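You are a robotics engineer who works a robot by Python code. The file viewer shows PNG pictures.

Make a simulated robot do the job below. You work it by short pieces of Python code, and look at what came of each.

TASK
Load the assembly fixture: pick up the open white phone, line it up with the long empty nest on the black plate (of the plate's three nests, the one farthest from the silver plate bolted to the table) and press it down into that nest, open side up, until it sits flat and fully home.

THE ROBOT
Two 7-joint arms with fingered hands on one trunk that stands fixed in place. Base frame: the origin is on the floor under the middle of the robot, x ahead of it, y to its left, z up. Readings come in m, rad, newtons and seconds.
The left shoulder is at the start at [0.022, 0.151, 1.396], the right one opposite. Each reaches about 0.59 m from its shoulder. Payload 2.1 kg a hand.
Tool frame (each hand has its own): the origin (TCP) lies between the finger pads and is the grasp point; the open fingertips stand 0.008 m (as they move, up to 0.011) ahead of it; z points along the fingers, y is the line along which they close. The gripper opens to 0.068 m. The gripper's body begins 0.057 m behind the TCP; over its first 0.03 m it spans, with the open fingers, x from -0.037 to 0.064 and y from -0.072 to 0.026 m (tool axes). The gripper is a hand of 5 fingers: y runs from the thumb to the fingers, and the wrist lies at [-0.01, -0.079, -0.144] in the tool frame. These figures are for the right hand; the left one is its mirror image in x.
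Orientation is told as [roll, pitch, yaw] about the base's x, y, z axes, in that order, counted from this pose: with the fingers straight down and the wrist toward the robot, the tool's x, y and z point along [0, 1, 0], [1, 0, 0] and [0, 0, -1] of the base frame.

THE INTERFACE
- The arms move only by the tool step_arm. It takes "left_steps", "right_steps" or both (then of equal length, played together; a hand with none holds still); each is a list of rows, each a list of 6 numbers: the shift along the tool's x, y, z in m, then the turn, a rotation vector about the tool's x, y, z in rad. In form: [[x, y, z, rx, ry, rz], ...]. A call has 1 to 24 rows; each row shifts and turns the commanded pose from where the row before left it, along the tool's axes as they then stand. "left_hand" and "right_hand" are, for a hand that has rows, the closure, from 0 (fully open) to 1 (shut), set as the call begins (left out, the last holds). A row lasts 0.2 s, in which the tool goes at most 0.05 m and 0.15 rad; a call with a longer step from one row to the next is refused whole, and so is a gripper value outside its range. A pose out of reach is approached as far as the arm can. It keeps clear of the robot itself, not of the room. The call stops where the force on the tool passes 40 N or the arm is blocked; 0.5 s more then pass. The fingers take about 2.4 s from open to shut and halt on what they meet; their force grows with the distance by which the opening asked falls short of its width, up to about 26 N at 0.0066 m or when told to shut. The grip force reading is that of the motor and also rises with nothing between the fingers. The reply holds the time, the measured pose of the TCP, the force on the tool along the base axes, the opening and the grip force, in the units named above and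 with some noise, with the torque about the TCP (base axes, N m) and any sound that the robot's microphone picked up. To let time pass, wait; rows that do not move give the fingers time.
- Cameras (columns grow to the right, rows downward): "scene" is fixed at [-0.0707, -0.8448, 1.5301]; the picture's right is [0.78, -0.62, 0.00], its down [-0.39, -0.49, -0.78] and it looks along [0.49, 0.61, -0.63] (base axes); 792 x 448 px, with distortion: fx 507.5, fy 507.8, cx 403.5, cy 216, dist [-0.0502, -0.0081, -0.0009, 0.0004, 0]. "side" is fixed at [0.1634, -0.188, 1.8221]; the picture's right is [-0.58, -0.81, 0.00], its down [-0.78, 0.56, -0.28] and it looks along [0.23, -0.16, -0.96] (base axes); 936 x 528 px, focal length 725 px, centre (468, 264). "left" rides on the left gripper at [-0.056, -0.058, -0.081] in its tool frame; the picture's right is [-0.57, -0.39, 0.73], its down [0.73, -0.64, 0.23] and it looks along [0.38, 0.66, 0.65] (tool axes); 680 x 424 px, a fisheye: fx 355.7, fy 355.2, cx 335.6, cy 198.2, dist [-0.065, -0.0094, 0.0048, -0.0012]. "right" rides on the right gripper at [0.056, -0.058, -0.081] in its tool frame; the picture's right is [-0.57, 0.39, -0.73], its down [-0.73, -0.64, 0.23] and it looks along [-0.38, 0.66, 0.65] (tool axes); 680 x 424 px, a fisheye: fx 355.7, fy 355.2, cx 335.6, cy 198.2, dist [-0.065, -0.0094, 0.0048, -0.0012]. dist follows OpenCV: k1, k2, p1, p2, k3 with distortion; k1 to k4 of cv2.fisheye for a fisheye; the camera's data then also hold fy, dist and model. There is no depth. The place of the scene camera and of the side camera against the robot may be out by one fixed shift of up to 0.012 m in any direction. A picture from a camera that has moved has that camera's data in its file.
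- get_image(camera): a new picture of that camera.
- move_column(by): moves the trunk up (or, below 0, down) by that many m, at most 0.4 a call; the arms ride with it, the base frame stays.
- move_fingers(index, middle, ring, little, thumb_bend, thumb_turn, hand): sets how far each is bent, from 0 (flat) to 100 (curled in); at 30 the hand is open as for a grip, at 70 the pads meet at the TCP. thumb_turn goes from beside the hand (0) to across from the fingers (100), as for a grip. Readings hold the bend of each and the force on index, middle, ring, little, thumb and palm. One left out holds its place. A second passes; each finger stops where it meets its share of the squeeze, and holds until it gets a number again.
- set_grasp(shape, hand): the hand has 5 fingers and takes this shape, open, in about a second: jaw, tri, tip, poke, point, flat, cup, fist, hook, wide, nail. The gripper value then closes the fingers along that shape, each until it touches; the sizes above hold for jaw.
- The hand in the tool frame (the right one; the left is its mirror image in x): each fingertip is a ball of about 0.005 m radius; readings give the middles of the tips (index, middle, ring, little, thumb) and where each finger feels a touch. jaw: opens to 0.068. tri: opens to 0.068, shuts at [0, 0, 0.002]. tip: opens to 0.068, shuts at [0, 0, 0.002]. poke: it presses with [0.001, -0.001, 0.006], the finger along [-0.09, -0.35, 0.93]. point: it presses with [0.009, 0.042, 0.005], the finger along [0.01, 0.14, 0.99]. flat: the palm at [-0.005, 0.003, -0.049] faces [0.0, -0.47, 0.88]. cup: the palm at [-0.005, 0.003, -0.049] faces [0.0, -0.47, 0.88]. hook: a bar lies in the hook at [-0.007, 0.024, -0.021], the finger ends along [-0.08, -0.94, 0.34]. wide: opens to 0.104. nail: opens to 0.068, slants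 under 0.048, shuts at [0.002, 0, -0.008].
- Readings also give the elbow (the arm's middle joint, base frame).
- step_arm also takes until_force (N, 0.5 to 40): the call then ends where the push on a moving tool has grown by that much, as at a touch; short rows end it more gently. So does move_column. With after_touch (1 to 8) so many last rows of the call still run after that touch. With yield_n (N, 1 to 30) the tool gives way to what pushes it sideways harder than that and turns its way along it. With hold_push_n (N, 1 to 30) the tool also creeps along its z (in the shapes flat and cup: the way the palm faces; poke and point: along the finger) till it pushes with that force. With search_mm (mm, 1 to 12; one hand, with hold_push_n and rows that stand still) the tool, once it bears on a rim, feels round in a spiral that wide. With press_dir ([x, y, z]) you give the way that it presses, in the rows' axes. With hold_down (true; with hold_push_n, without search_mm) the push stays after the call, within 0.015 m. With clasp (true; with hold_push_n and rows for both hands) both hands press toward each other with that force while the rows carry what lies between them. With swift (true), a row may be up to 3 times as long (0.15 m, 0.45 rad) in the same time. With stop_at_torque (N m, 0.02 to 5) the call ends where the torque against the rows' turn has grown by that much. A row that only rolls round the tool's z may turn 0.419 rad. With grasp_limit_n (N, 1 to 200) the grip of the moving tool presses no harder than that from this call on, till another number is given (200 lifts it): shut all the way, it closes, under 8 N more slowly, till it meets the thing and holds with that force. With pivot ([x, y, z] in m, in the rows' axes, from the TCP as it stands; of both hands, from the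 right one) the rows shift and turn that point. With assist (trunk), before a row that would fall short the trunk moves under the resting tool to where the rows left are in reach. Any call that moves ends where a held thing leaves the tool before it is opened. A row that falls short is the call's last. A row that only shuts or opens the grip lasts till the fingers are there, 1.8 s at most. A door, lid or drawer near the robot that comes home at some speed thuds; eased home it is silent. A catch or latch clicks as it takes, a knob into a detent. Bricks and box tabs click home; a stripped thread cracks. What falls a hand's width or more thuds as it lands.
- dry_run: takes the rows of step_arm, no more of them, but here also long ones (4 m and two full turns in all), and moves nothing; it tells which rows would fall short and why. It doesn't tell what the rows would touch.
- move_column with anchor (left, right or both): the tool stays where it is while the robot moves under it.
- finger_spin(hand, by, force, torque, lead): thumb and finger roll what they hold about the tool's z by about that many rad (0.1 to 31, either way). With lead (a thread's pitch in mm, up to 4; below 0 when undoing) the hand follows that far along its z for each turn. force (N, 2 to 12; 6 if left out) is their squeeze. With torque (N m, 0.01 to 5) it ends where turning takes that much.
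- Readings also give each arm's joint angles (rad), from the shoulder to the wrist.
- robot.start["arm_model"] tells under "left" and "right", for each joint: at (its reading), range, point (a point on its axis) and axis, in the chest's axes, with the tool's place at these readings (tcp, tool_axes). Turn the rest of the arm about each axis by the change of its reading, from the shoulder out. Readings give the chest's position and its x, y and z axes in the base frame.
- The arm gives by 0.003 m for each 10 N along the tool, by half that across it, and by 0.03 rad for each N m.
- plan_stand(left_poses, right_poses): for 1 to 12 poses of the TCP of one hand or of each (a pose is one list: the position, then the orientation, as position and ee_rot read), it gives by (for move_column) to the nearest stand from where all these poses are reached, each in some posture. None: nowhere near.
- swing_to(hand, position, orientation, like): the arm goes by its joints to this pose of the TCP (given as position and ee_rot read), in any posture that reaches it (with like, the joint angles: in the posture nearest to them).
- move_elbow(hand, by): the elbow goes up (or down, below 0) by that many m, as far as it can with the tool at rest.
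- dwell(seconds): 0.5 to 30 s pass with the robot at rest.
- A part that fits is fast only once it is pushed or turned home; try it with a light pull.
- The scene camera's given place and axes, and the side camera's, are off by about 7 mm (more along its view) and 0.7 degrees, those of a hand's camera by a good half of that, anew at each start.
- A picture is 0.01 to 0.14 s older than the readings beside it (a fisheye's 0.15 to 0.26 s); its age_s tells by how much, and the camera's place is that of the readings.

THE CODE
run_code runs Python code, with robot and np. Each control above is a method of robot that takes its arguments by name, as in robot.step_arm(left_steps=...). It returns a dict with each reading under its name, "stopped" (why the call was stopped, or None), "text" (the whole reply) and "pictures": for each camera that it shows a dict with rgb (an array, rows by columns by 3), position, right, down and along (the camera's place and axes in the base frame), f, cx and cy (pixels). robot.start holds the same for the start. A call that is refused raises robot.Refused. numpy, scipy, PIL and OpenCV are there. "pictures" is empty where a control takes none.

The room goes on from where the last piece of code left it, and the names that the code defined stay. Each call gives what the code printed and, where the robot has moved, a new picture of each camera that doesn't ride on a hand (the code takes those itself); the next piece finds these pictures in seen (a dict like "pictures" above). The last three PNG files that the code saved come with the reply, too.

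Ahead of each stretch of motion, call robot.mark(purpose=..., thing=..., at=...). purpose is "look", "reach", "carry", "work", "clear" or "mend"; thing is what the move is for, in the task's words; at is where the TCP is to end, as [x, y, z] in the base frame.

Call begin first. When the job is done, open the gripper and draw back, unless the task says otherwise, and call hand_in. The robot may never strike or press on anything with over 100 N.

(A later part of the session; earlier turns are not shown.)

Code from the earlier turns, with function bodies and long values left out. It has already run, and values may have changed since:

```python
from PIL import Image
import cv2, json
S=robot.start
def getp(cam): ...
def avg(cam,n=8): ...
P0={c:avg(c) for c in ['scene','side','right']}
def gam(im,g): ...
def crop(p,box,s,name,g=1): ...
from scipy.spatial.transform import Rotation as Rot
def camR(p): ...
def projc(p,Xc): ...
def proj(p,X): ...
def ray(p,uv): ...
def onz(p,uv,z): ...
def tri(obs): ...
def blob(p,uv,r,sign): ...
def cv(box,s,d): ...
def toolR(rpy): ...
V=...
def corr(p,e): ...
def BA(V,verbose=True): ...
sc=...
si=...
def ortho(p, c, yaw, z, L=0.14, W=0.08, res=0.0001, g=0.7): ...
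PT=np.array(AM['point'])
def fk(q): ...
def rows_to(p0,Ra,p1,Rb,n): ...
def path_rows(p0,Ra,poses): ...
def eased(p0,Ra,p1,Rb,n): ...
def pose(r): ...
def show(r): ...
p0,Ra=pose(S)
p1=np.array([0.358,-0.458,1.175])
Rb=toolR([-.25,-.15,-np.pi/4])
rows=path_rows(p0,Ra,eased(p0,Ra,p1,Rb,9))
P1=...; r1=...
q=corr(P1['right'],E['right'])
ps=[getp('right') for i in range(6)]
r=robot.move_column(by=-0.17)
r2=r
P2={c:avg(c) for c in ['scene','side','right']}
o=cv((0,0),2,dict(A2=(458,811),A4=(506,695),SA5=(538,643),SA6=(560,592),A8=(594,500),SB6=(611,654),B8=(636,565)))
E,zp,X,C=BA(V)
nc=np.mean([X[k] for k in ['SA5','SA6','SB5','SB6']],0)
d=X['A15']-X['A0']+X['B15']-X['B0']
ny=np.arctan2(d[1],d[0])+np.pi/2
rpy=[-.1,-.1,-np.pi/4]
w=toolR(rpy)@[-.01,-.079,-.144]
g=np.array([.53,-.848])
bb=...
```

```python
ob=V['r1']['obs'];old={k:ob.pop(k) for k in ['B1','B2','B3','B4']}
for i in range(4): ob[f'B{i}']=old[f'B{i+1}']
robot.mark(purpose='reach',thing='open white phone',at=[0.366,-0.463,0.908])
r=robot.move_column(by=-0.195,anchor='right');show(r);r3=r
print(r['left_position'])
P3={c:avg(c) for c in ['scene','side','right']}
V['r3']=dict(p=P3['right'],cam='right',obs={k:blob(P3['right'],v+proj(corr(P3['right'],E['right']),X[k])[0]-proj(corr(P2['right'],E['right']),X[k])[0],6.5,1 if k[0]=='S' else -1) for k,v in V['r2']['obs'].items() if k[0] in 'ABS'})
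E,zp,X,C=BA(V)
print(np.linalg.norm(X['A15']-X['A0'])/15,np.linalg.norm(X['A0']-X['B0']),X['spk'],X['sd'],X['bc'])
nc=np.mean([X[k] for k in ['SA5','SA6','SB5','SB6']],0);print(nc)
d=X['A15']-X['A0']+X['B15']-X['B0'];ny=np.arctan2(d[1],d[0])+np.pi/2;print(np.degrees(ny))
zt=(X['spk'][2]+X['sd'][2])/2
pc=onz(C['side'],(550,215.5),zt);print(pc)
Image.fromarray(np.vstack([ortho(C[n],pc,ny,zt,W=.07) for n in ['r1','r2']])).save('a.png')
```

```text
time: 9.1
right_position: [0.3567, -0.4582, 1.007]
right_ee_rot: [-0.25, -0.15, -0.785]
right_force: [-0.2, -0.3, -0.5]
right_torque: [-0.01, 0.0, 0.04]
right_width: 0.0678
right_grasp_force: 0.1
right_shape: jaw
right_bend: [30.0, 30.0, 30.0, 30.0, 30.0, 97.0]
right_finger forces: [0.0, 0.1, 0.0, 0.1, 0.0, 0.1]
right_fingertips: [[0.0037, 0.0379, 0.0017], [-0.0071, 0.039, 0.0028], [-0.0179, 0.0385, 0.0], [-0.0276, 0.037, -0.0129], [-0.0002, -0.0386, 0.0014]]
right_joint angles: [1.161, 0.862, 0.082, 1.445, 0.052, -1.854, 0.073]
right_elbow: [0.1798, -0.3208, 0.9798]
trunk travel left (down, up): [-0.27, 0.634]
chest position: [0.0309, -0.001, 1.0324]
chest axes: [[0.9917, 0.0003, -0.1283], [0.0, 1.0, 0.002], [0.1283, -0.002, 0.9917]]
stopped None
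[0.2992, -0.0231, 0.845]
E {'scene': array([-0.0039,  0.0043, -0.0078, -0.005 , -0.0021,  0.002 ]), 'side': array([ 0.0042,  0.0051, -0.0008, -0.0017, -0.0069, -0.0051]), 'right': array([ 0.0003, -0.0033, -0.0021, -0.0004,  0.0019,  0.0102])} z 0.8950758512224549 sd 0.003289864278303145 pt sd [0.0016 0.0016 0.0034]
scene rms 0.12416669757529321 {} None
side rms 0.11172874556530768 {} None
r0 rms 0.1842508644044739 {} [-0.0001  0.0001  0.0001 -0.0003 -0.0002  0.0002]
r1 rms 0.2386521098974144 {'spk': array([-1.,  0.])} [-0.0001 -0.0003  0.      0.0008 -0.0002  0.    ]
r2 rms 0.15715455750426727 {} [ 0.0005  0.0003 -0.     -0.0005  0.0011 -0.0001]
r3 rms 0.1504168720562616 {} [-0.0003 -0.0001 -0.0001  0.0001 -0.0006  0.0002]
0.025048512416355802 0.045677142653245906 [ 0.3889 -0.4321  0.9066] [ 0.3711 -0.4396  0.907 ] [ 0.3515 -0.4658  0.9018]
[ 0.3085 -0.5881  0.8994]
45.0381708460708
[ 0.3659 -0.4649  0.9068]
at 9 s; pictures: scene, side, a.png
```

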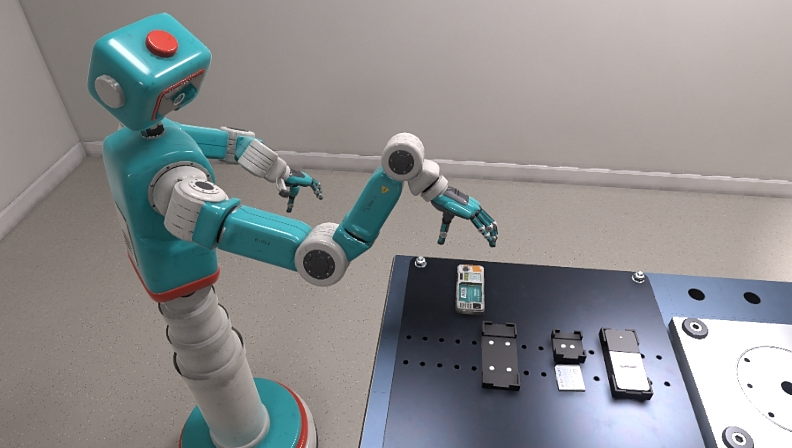

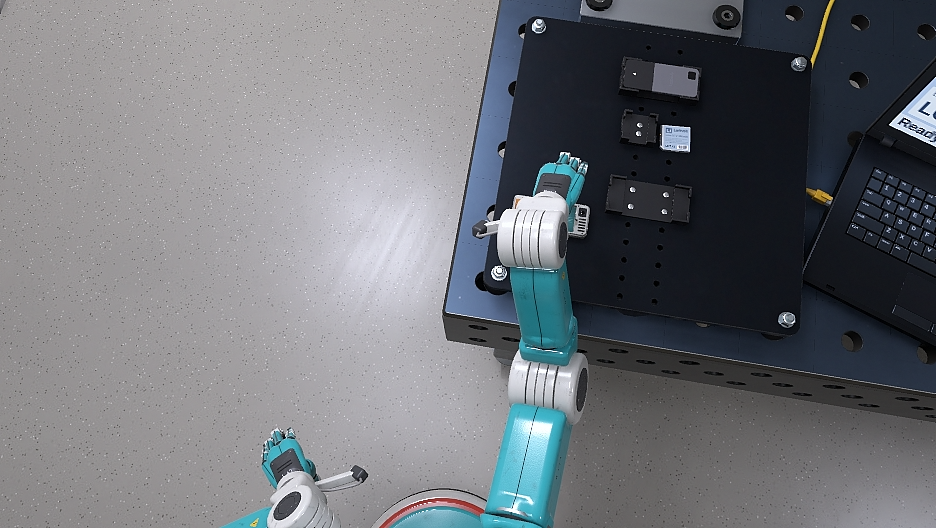

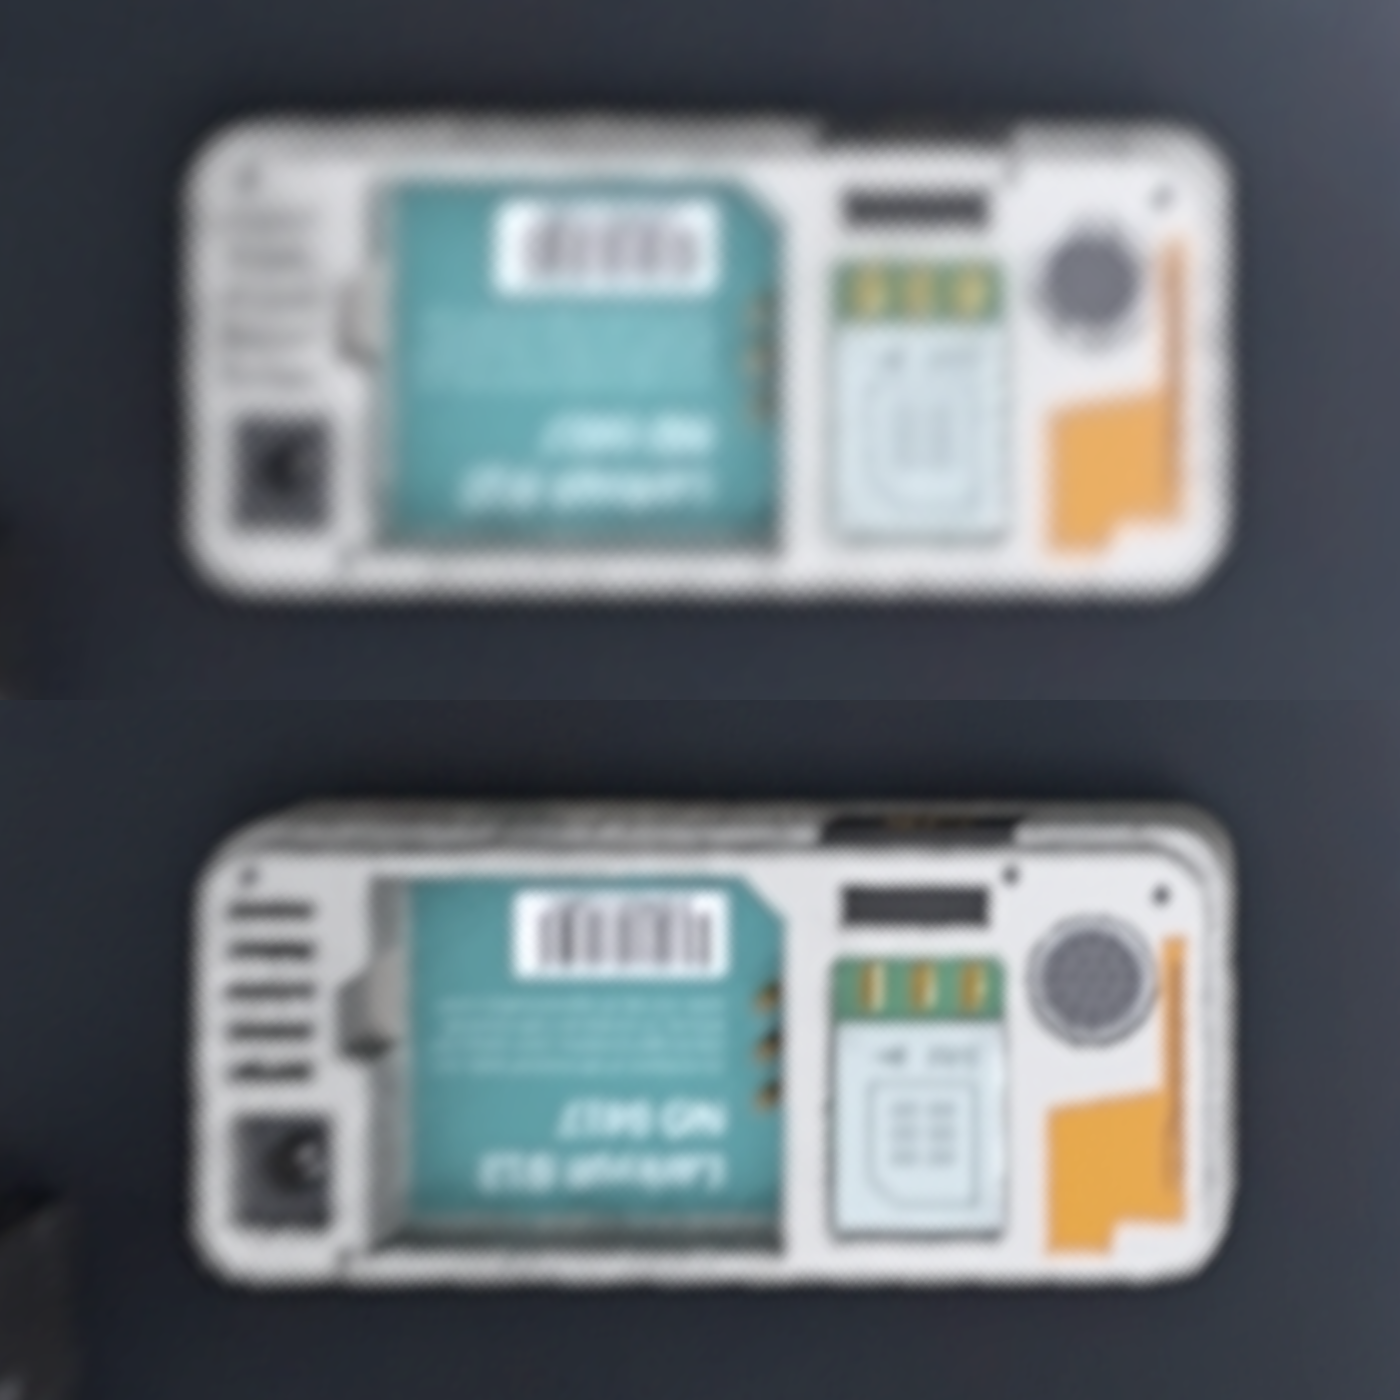

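```python
U=np.array([np.cos(ny),np.sin(ny),0]);Vv=np.array([-np.sin(ny),np.cos(ny),0]);Z=np.array([0,0,1.])
pc=pc+0.0012*U-0.0012*Vv;print(pc)
def overlay(q,box,s,name,balls=(),lines=(),g=.8):
    im=np.array(Image.fromarray(gam(q['rgb'],g)).crop(box).resize(((box[2]-box[0])*s,(box[3]-box[1])*s),Image.BICUBIC))
    T=lambda P:((proj(q,P)+.5-box[:2])*s-.5)
    for b in balls:
        d=b-q['position'];d/=np.linalg.norm(d);a=np.cross(d,[0,0,1]);a/=np.linalg.norm(a);c=np.cross(d,a)
        t=np.linspace(0,2*np.pi,40)[:,None]
        cv2.polylines(im,[T(b+.005*(np.cos(t)*a+np.sin(t)*c)).round().astype(np.int32)],True,(255,0,0),1,cv2.LINE_AA)
    for L,col in lines: cv2.polylines(im,[T(L).round().astype(np.int32)],False,col,1,cv2.LINE_AA)
    if name: Image.fromarray(im).save(name)
    return im
def tips(r):
    p,R=pose(r);return p+np.array(r['right_fingertips'])@R.T
overlay(C['r3'],(220,140,480,420),4,'a.png',tips(r3),g=.6)
overlay(corr(P3['scene'],E['scene']),(420,190,520,260),10,'b.png',tips(r3))
sh=np.array(r3['chest position'])+np.array(r3['chest axes']).T@PT[1];print(sh)
for pitch in (.08,.1,.12,.14):
    print(pitch,[round(np.linalg.norm(np.r_[nc[:2],.915]+toolR([-roll,-pitch,-np.pi/4])@[-.01,-.079,-.144]-sh),4) for roll in (0,.1,.15,.2,.25)])
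```

```text
[ 0.3676 -0.4649  0.9068]
[ 0.0484 -0.1493  1.0303]
0.08 [np.float64(0.4269), np.float64(0.4225), np.float64(0.4205), np.float64(0.4186), np.float64(0.4168)]
0.1 [np.float64(0.4242), np.float64(0.4198), np.float64(0.4178), np.float64(0.4159), np.float64(0.4141)]
0.12 [np.float64(0.4216), np.float64(0.4171), np.float64(0.4151), np.float64(0.4132), np.float64(0.4115)]
0.14 [np.float64(0.419), np.float64(0.4145), np.float64(0.4125), np.float64(0.4106), np.float64(0.4089)]
at 9 s; pictures: a.png, b.png
```

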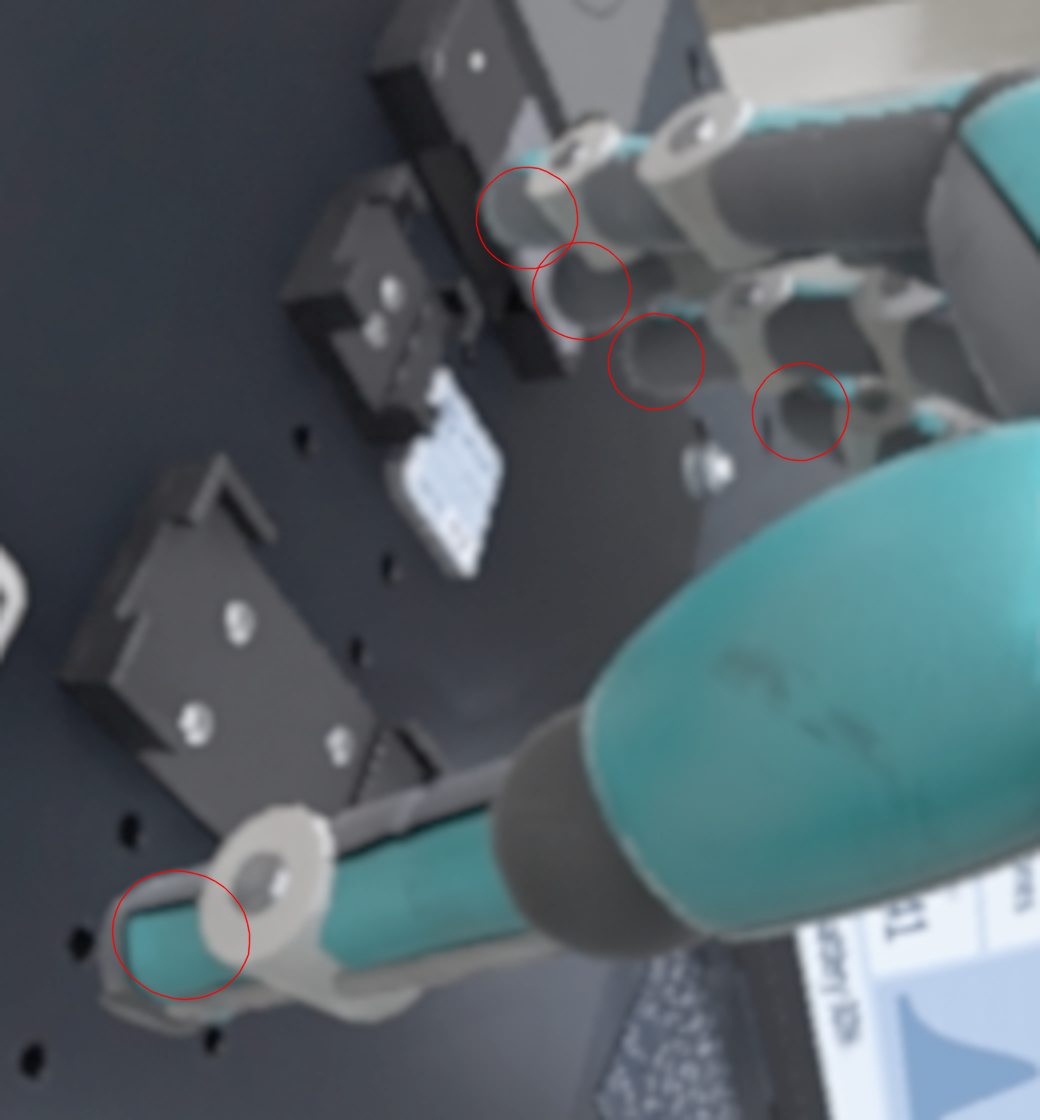

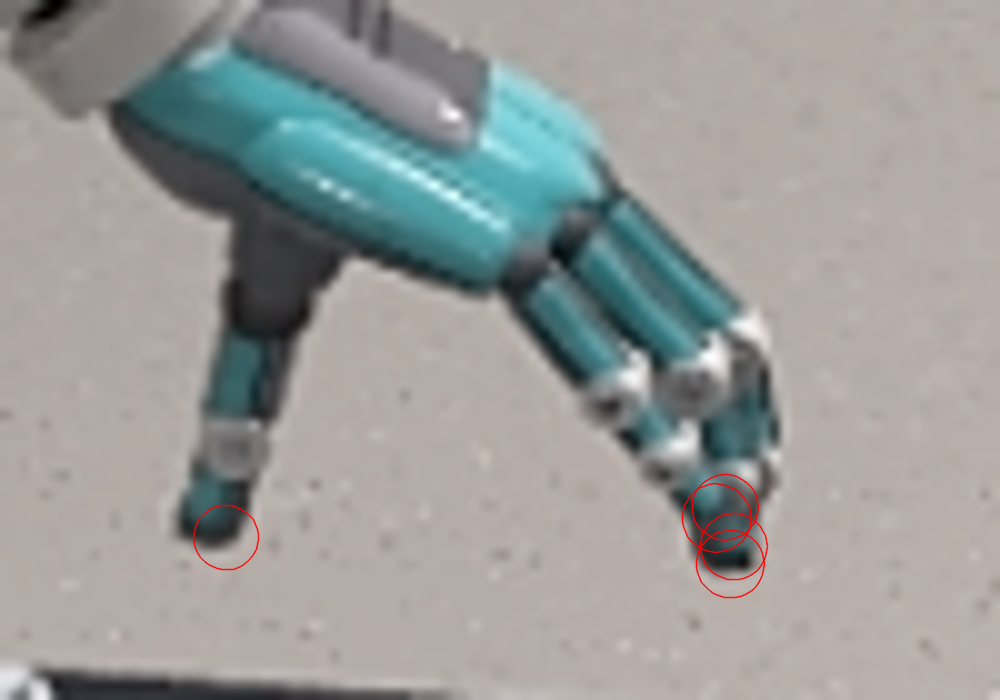

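```python
robot.mark(purpose='reach',thing='open white phone',at=[*pc[:2].round(4),0.906])
r=robot.set_grasp(shape='tri',hand='right');print(r['right_fingertips'],r['right_bend'])
Rg=toolR([-.15,-.10,ny-np.pi/2])
p0,Ra=pose(r)
p1=np.r_[pc[:2],0.928]+0.002*U
rows=path_rows(p0,Ra,eased(p0,Ra,p1,Rg,6))
r=robot.step_arm(right_steps=rows,right_hand=0.17);show(r);r4=r
P4={c:avg(c) for c in ['scene','side','right']}
loc=lambda P,c:(np.atleast_2d(P)-c)@np.array([U,Vv,Z]).T*1000
print(loc(tips(r),np.r_[pc[:2],zp]))
overlay(corr(P4['right'],E['right']),(0,0,680,424),2,'a.png',tips(r),g=.7)
overlay(corr(P4['scene'],E['scene']),(420,240,520,330),10,'b.png',tips(r));
```

```text
[[0.0059, 0.039, 0.0016], [-0.0056, 0.0387, 0.0034], [-0.0169, -0.0046, -0.0326], [-0.0239, -0.0064, -0.0354], [-0.0002, -0.0386, 0.0014]] [31.0, 30.0, 92.0, 92.0, 33.0, 97.0]
time: 11.6
right_position: [0.3696, -0.464, 0.9292]
right_ee_rot: [-0.148, -0.101, -0.788]
right_force: [0.9, -0.7, -0.1]
right_torque: [-0.01, -0.01, 0.02]
right_width: 0.058
right_grasp_force: 0.0
right_shape: tri
right_bend: [37.0, 37.0, 95.0, 96.0, 35.0, 98.0]
right_finger forces: [0.1, 0.0, 0.0, 0.0, 0.0, 0.0]
right_fingertips: [[0.0061, 0.0319, 0.0033], [-0.0062, 0.0334, 0.0033], [-0.0169, -0.0049, -0.0374], [-0.0233, -0.0055, -0.0402], [-0.0003, -0.0334, 0.002]]
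right_joint angles: [0.887, 0.794, 0.26, 1.408, 0.113, -1.662, 0.157]
right_elbow: [0.1678, -0.3137, 0.9374]
right joints allow a turn about the tool's z of: [1.222, -1.222]
trunk travel left (down, up): [-0.27, 0.634]
chest position: [0.0307, -0.001, 1.0325]
chest axes: [[0.9918, 0.0003, -0.1281], [0.0, 1.0, 0.002], [0.1281, -0.002, 0.9918]]
stopped None
[[  7.5101 -32.9247  33.1984]
 [ -4.6597 -34.1944  35.1541]
 [ -9.1027   8.1431  72.9121]
 [-15.0167   9.1337  76.5458]
 [  1.5848  32.287   28.8324]]
at 12 s; pictures: scene, side, a.png, b.png
```

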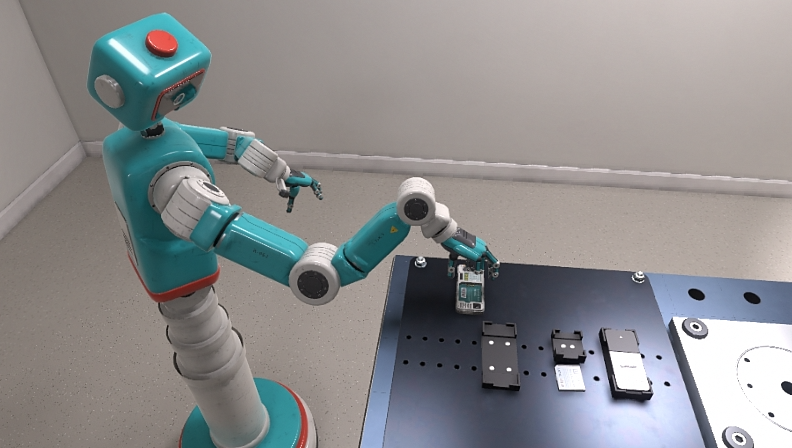

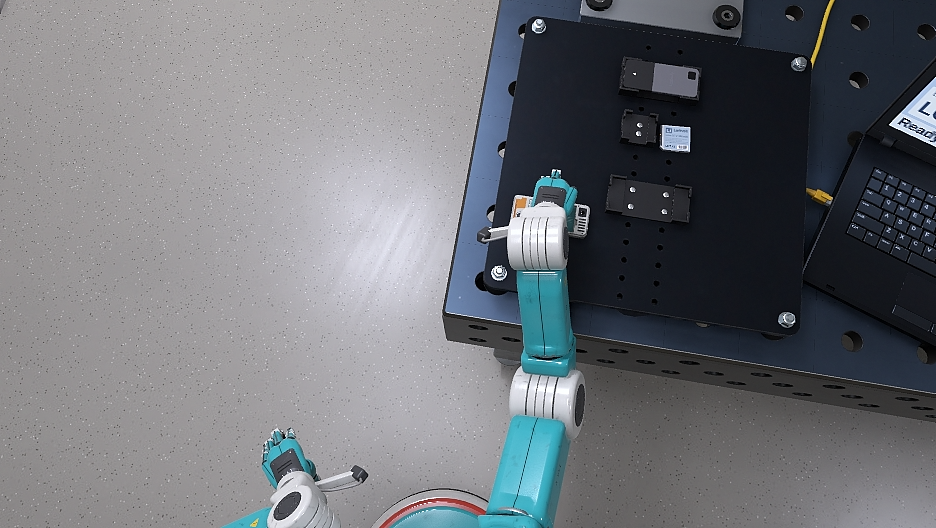

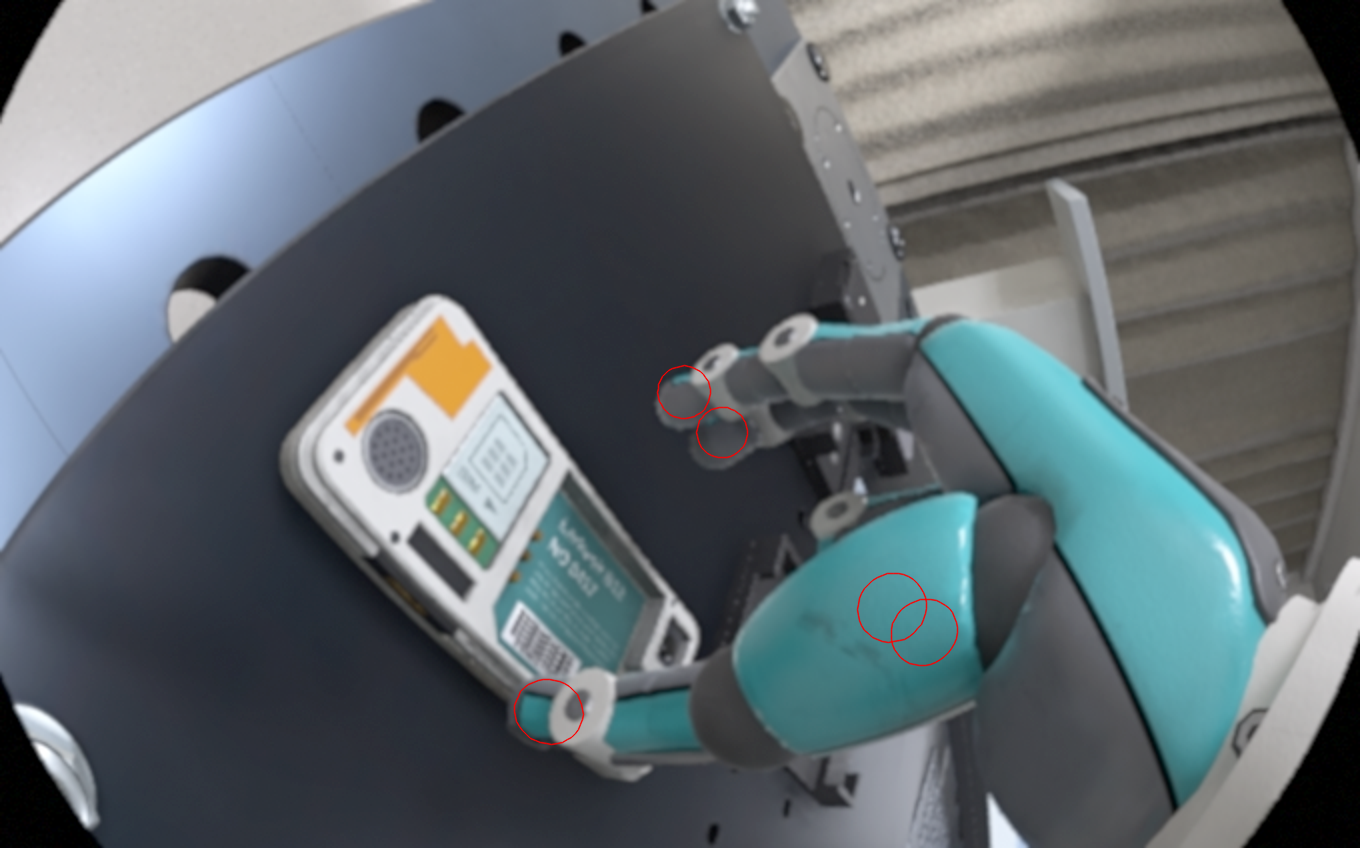

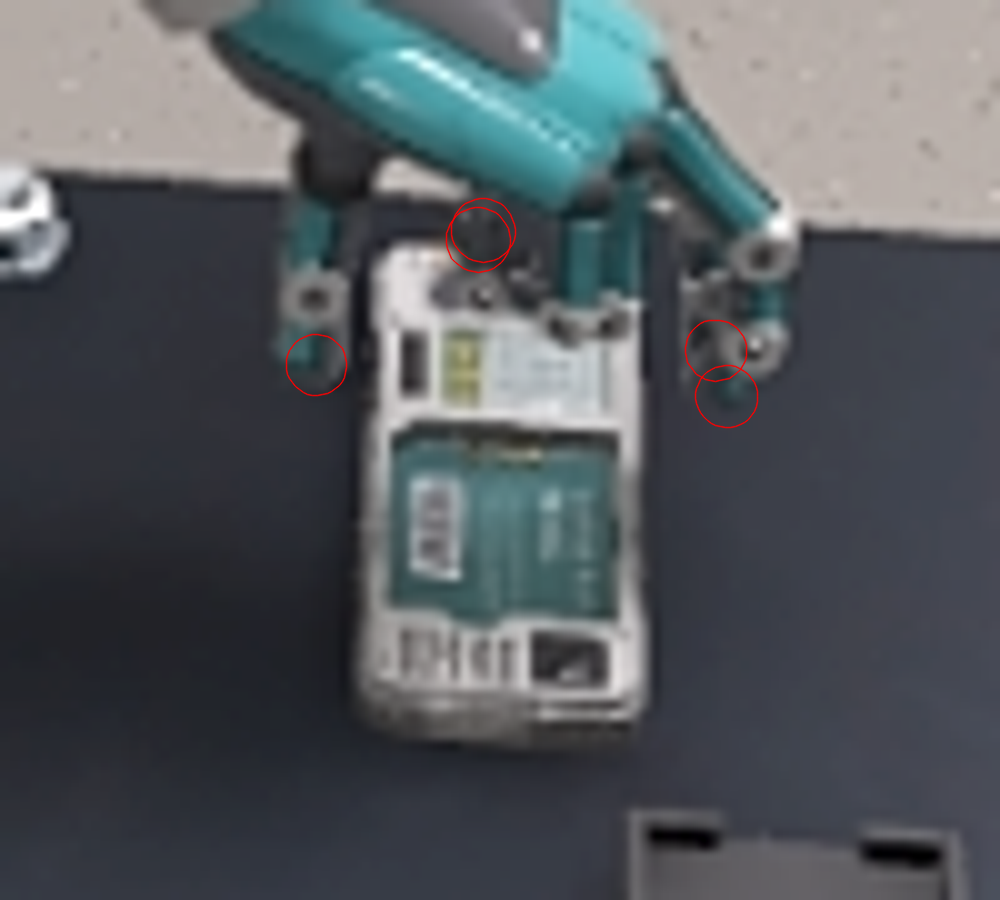

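```python
def wrows(R,ds): return [[*(R.T@np.array(d,float)),0,0,0] for d in ds]
p0,Ra=pose(r)
rows=wrows(Ra,[-0.0045*Z+0.0001*Vv]*4+[-0.001*Z]*12)
r=robot.step_arm(right_steps=rows,until_force=2.0);show(r);r5=r
P5={c:avg(c) for c in ['scene','side','right']}
print(loc(tips(r),np.r_[pc[:2],zp]))
overlay(corr(P5['right'],E['right']),(0,0,680,424),2,'a.png',tips(r),g=.7)
overlay(corr(P5['scene'],E['scene']),(420,240,520,330),10,'b.png',tips(r));
```

```text
time: 14.6
right_position: [0.3682, -0.4642, 0.9045]
right_ee_rot: [-0.15, -0.101, -0.788]
right_force: [-0.1, -0.1, -1.0]
right_torque: [0.01, 0.03, 0.0]
right_width: 0.0558
right_grasp_force: 0.1
right_shape: tri
right_bend: [37.0, 37.0, 95.0, 96.0, 38.0, 98.0]
right_finger forces: [0.0, 0.0, 0.0, 0.0, 0.1, 0.0]
right_fingertips: [[0.0057, 0.0331, 0.0029], [-0.0062, 0.0334, 0.0033], [-0.0169, -0.0049, -0.0374], [-0.0233, -0.0055, -0.0402], [0.0, -0.0336, 0.0018]]
right_joint angles: [0.794, 0.77, 0.298, 1.422, 0.112, -1.602, 0.178]
right_elbow: [0.1615, -0.3053, 0.9262]
right joints allow a turn about the tool's z of: [1.222, -1.222]
trunk travel left (down, up): [-0.27, 0.633]
chest position: [0.0307, -0.0009, 1.0325]
chest axes: [[0.9918, 0.0002, -0.1281], [0.0, 1.0, 0.002], [0.1281, -0.002, 0.9918]]
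stopped in row 12 (right hand): the force on the tool changed by as much as was asked; the commanded pose now lies on the row's line, as far along as the tool got
stopped stopped in row 12 (right hand): the force on the tool changed by as much as was asked; the commanded pose now lies on the row's line, as far along as the tool got
[[  6.0315 -33.2234   9.0613]
 [ -5.7951 -33.3438  10.4673]
 [-10.1545   8.9943  48.2343]
 [-16.061    9.9862  51.8798]
 [  0.7774  33.3498   4.2656]]
at 15 s; pictures: scene, side, a.png, b.png
```

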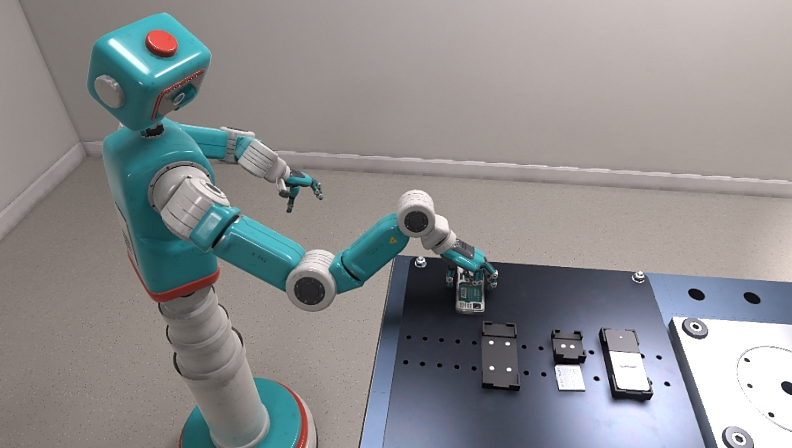

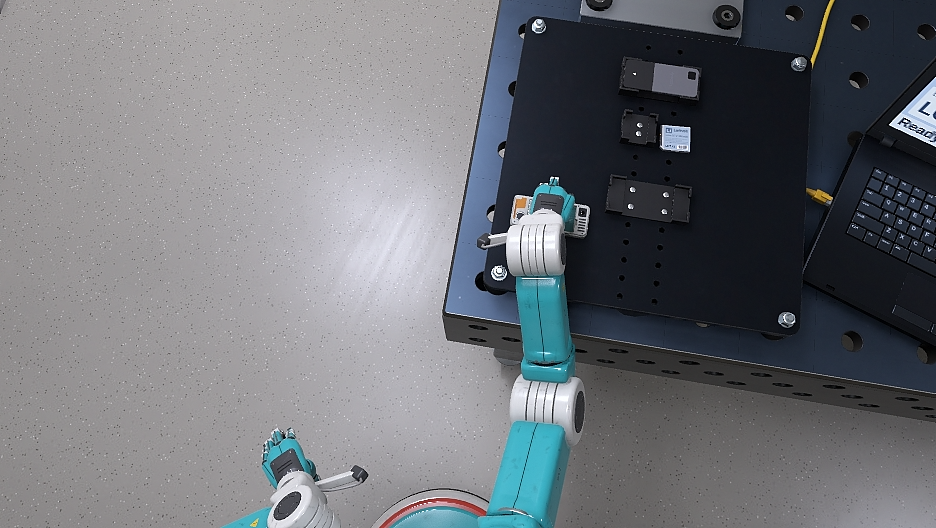

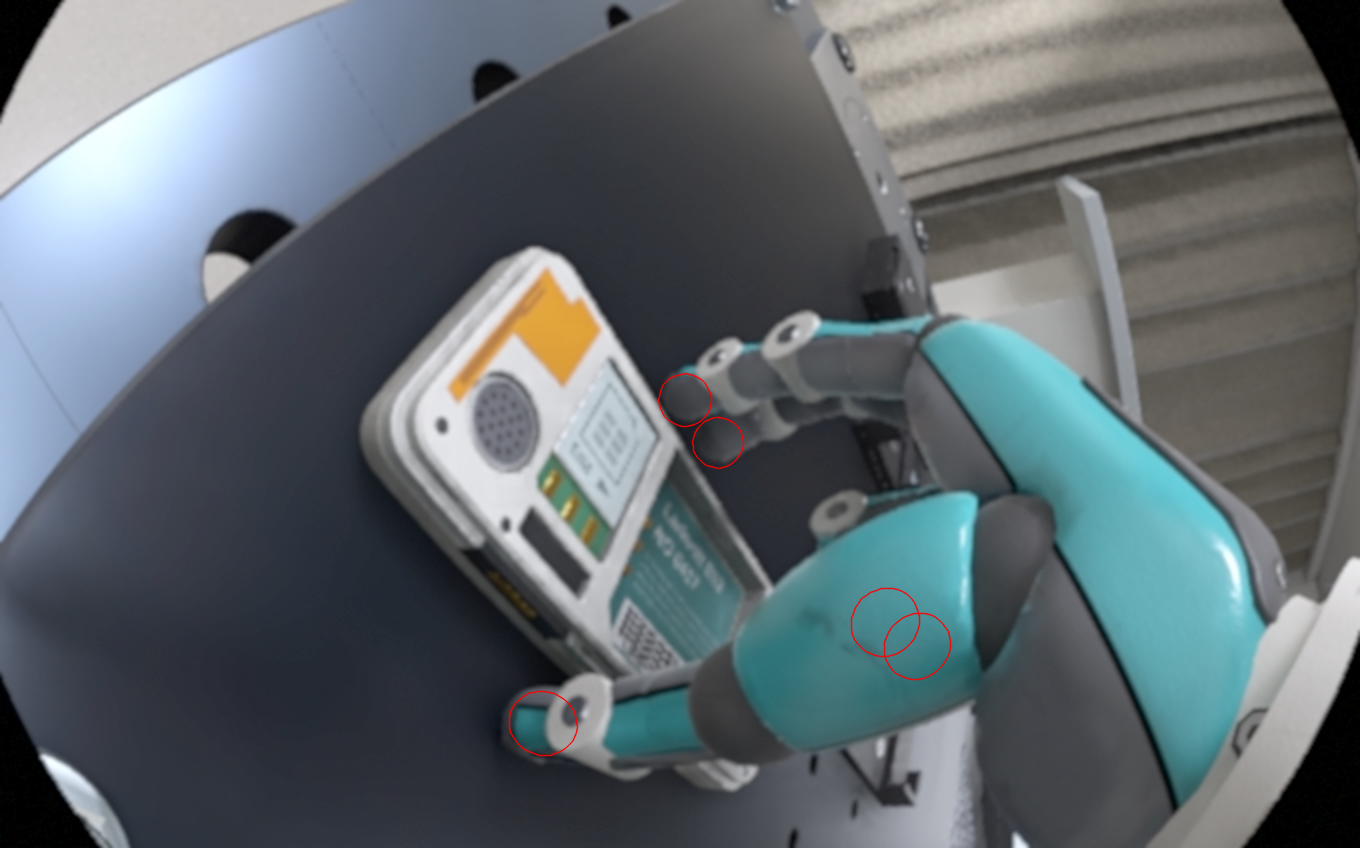

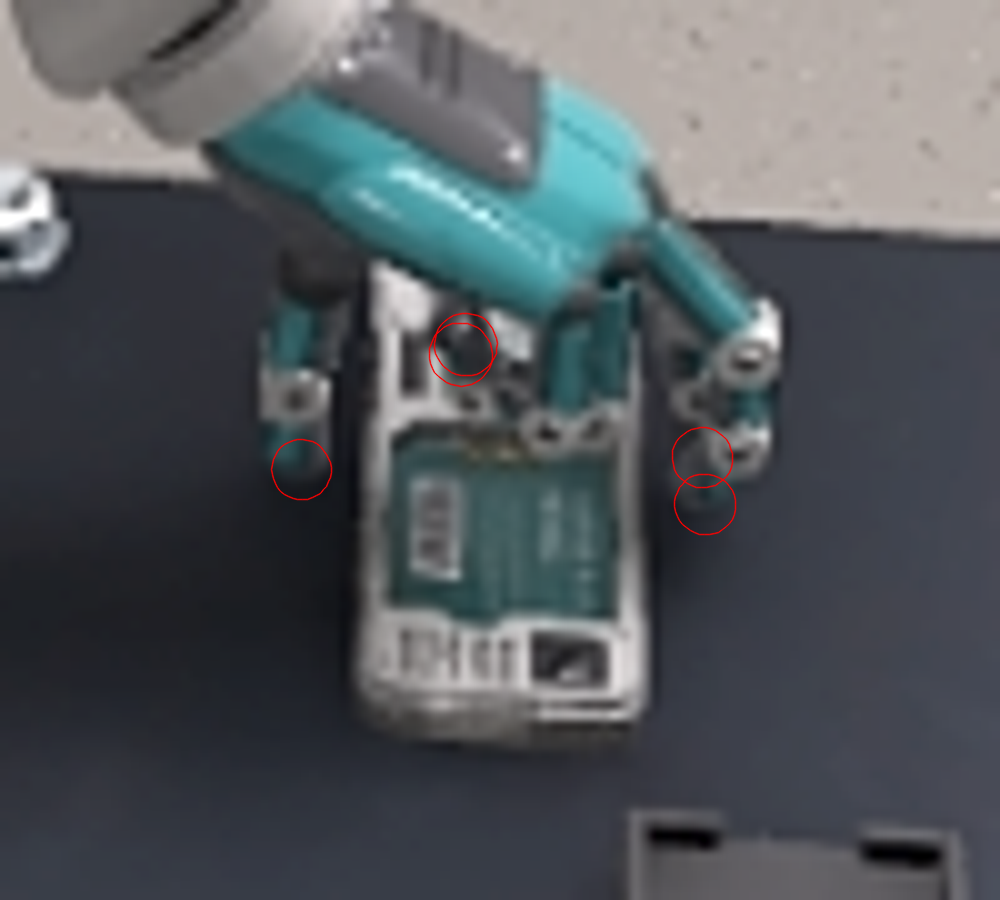

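```python
import inspect
def addview(name,P,pts,rad):
    ob={}
    for k,v in cv((0,0),2,pts).items():
        ob[k]=blob(P['right'],v,rad[k],1 if k[0]=='S' else -1) if k in rad else v
    V[name]=dict(p=P['right'],cam='right',obs=ob)
for n,P in (('r2',P2),('r3',P3)):
    for k,v in cv((0,0),2,dict(d1=(181,425),d2=(213,479))).items(): V[n]['obs'][k]=blob(P['right'],v,3,-1)
addview('r4',P4,dict(d1=(339,456),d2=(395,537),A4=(713,833)),dict(d1=5,d2=4,A4=6))
q=corr(P4['right'],E['right']);print({k:((proj(q,X[k])[0]+.5)*2).round() for k in ['A3','A4','B3','B4','B2']})
q=corr(P5['right'],E['right']);print({k:((proj(q,X[k])[0]+.5)*2).round() for k in ['A3','A4','B3','B4','B2']})
ims=[ortho(corr(P['right'],E['right']),pc,ny,zt,W=.06,L=.12) for P in (P4,P5)]
Image.fromarray(np.vstack(ims)).save('a.png')
crop(P5['right'],(170,110,400,410),4,'b.png',.8)
```

```text
{'A3': array([716., 829.]), 'A4': array([739., 756.]), 'B3': array([773., 866.]), 'B4': array([790., 804.]), 'B2': array([753., 927.])}
{'A3': array([790., 838.]), 'A4': array([811., 760.]), 'B3': array([836., 872.]), 'B4': array([852., 807.]), 'B2': array([817., 936.])}
at 15 s; pictures: a.png, b.png
```

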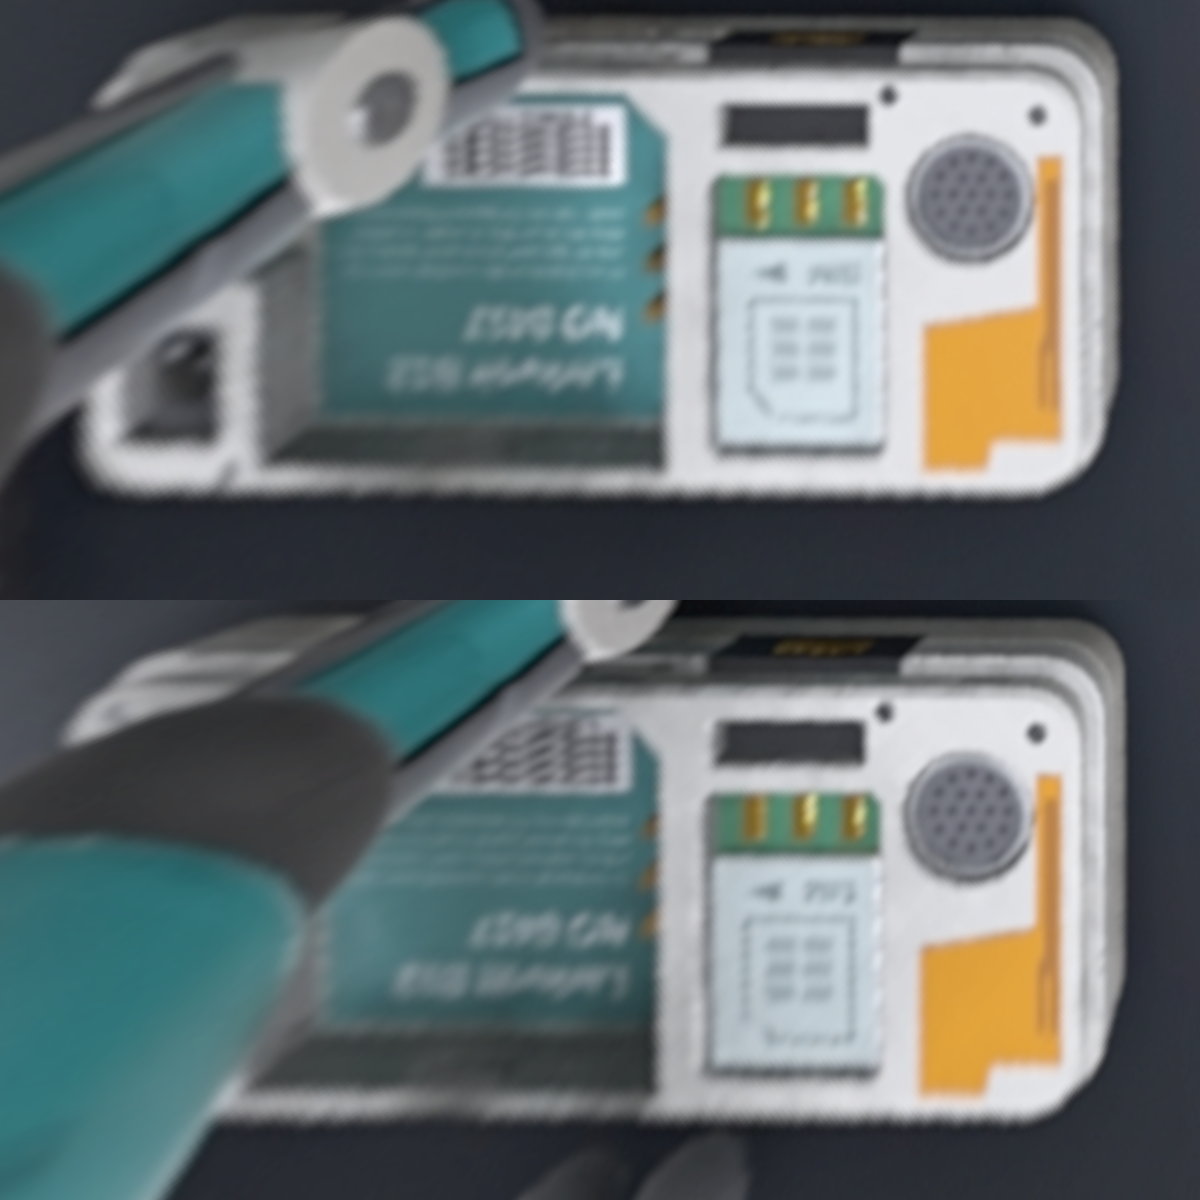

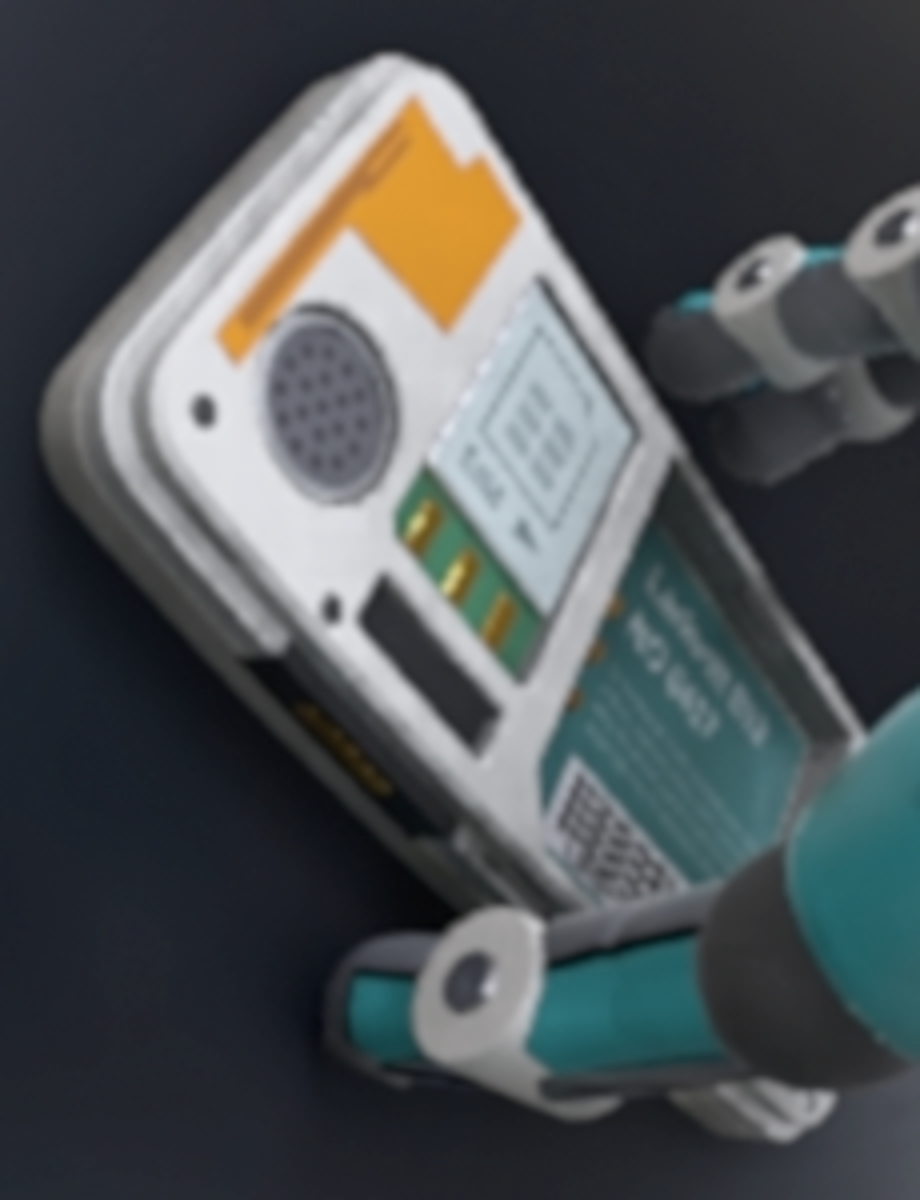

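```python
addview('r4',P4,dict(d1=(339,456),d2=(395,537),A3=(713,833),B4=(787,807)),dict(d1=5,d2=4,A3=6.5,B4=5.5))
addview('r5',P5,dict(d1=(442,425),d2=(506,524),A3=(794,839),A4=(814,763),B4=(855,808)),dict(d1=5.5,d2=4.5,A4=6,B4=5))
del V['r5']['obs']['A3']
def o2w(px,c,z,L,W): return np.r_[c[:2],z]+(px[0]*1e-4-L/2)*U+(W/2-px[1]*1e-4)*Vv
# orange patch corners + sim centre through template matching on orthos
ref=ortho(corr(P4['right'],E['right']),pc,ny,zt,W=.06,L=.12)
F=dict(o1=(925,325),o2=(990,445),spk=(970,198),sd=(795,126),o3=(1048,165))
views={'r2':P2['right'],'r3':P3['right'],'r4':P4['right'],'r5':P5['right'],'r1':P1['right'],'side':P0['side'],'scene':P0['scene']}
for n,p in views.items():
    q=corr(p,E[V[n]['cam']]);im=ortho(q,pc,ny,zt,W=.06,L=.12)
    for k,(a,b) in F.items():
        h=dict(spk=62,sd=80).get(k,28);hv=dict(sd=38).get(k,h)
        if k[0]=='o':
            if n in('scene','r1','side'): continue
            f=lambda I:(I[...,0].astype(np.float32)-I[...,2])
        else: f=lambda I:I.astype(np.float32).mean(2)
        m=cv2.matchTemplate(f(im[b-hv-35:b+hv+35,a-h-35:a+h+35]),f(ref[b-hv:b+hv,a-h:a+h]),cv2.TM_CCOEFF_NORMED)
        _,mx,_,l=cv2.minMaxLoc(m);V[n]['obs'][k]=proj(q,o2w((a+l[0]-35,b+l[1]-35),pc,zt,.12,.06))[0]
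        print(n,k,l[0]-35,l[1]-35,round(mx,2),end=' | ')
    print()
Eold=E
E,zp,X,C=BA(V)
print(np.linalg.norm(X['A15']-X['A0'])/15,{k:X[k] for k in ['d1','d2','o1','o2','o3','spk','sd','bc']})
nc=np.mean([X[k] for k in ['SA5','SA6','SB5','SB6']],0);print(nc)
for rr,P in ((r1,P1),(r2,P2),(r3,P3),(r4,P4),(r5,P5)):
    p,R=pose(rr);t,Rf,_=fk(np.array(rr['right_joint angles']));Ch=np.array(rr['chest axes']).T
    print(R.T@(P['right']['position']-p),Rot.from_matrix(R.T@camR(P['right'])).as_rotvec(),np.array(rr['chest position'])+Ch@t-p)
```

```text
r2 o1 19 18 0.99 | r2 o2 19 16 1.0 | r2 spk 18 17 0.97 | r2 sd 16 17 0.99 | r2 o3 19 17 0.99 | 
r3 o1 7 25 0.99 | r3 o2 6 24 1.0 | r3 spk 5 24 0.97 | r3 sd 2 23 0.99 | r3 o3 8 23 0.99 | 
r4 o1 0 0 1.0 | r4 o2 0 0 1.0 | r4 spk 0 0 1.0 | r4 sd 0 0 1.0 | r4 o3 0 0 1.0 | 
r5 o1 -3 22 1.0 | r5 o2 -2 24 1.0 | r5 spk -2 19 0.96 | r5 sd -5 17 0.99 | r5 o3 -1 18 1.0 | 
r1 spk 8 18 0.89 | r1 sd 4 19 0.95 | 
side spk 16 16 0.76 | side sd 13 17 0.93 | 
scene spk 19 14 0.83 | scene sd 7 19 0.96 | 
E {'scene': array([-0.0047,  0.0045, -0.0071, -0.0061, -0.0019,  0.0015]), 'side': array([ 0.0047,  0.0056, -0.0005, -0.0022, -0.0072, -0.0056]), 'right': array([-0.0011, -0.004 , -0.002 , -0.0024,  0.0022,  0.0067])} z 0.8939989991175836 sd 0.002688853459480289 pt sd [0.0016 0.0015 0.0028]
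scene rms 0.12571925408821313 {} None
side rms 0.12024749262609116 {} None
r0 rms 0.1946717172068296 {} [-0.0001  0.0001  0.0001 -0.0004 -0.0003  0.0002]
r1 rms 0.17860316599679538 {} [-0.0001 -0.0003  0.0001  0.0009 -0.0001  0.0002]
r2 rms 0.129048797703192 {} [ 0.0006  0.0007 -0.0001 -0.001   0.0011 -0.0002]
r3 rms 0.14165508114954656 {} [-0.0004  0.0003 -0.0003 -0.0001 -0.0004 -0.0004]
r4 rms 0.08097829368749687 {} [ 0.0006 -0.0012 -0.0001  0.0002  0.0008 -0.0004]
r5 rms 0.14558185480380328 {} [-0.0005  0.      0.0003  0.0002 -0.0009  0.0008]
0.025058072731055762 {'d1': array([ 0.3871, -0.4208,  0.9059]), 'd2': array([ 0.375, -0.43 ,  0.906]), 'o1': array([ 0.3941, -0.4438,  0.9058]), 'o2': array([ 0.4071, -0.4475,  0.906 ]), 'o3': array([ 0.3915, -0.4237,  0.9057]), 'spk': array([ 0.3883, -0.4316,  0.9057]), 'sd': array([ 0.3706, -0.4394,  0.9053]), 'bc': array([ 0.3511, -0.4657,  0.9003])}
[ 0.308  -0.5879  0.8983]
[ 0.0554 -0.0581 -0.0799] [-0.8569  0.6899  2.2107] [-0.0028  0.0015  0.0009]
[ 0.0557 -0.0584 -0.0808] [-0.8525  0.6915  2.2088] [-0.0036  0.0029  0.002 ]
[ 0.0552 -0.0591 -0.0815] [-0.8523  0.694   2.2083] [-0.004   0.0042  0.003 ]
[ 0.0547 -0.06   -0.0795] [-0.8547  0.6911  2.209 ] [-0.0038  0.0038  0.0019]
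[ 0.0559 -0.0583 -0.0807] [-0.8554  0.689   2.2085] [-0.0027  0.0035  0.0032]
at 15 s; pictures: none, as the robot has not moved
```

```python
robot.mark(purpose='reach',thing='open white phone',at=r['right_position'])
r=robot.step_arm(right_steps=[[0]*6]*3,right_hand=1.0,grasp_limit_n=12);show(r);r6=r
P6={c:avg(c) for c in ['scene','side','right']}
print(loc(tips(r),np.r_[pc[:2],zp]))
crop(P6['right'],(170,110,400,410),4,'b.png',.8)
overlay(corr(P6['scene'],E['scene']),(420,240,520,330),10,'a.png',tips(r));
```

```text
time: 16.4
right_position: [0.3686, -0.464, 0.9059]
right_ee_rot: [-0.15, -0.099, -0.788]
right_force: [-0.1, 0.0, 3.3]
right_mean force: [0.1, 0.05, 1.32]
right_torque: [0.04, 0.06, 0.02]
right_width: 0.0351
right_grasp_force: 11.9
right_shape: tri
right_bend: [49.0, 48.0, 100.0, 100.0, 53.0, 100.0]
right_finger forces: [6.1, 5.5, 0.1, 0.1, 11.4, 0.0]
right_fingertips: [[0.005, 0.0229, 0.0021], [-0.0063, 0.023, 0.0023], [-0.0164, -0.0049, -0.0406], [-0.0238, -0.0054, -0.0453], [-0.0007, -0.0243, 0.0024]]
right_touch: [[0.0052, 0.0211, 0.0025], [-0.0054, 0.0206, 0.0018], -, -, [0.0002, -0.0218, 0.0031]]
right_joint angles: [0.799, 0.771, 0.295, 1.419, 0.112, -1.604, 0.176]
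right_elbow: [0.1618, -0.3081, 0.9254]
right joints allow a turn about the tool's z of: [1.222, -1.222]
trunk travel left (down, up): [-0.27, 0.633]
chest position: [0.0314, -0.0012, 1.0312]
chest axes: [[0.9918, 0.0002, -0.1277], [0.0, 1.0, 0.0014], [0.1277, -0.0013, 0.9918]]
stopped None
[[  5.9165 -23.1239  11.3546]
 [ -5.2863 -23.0395  12.8481]
 [ -8.757    9.0772  53.803 ]
 [-15.3681  10.165   59.4785]
 [  0.3894  23.9181   7.2419]]
at 16 s; pictures: scene, side, b.png, a.png
```

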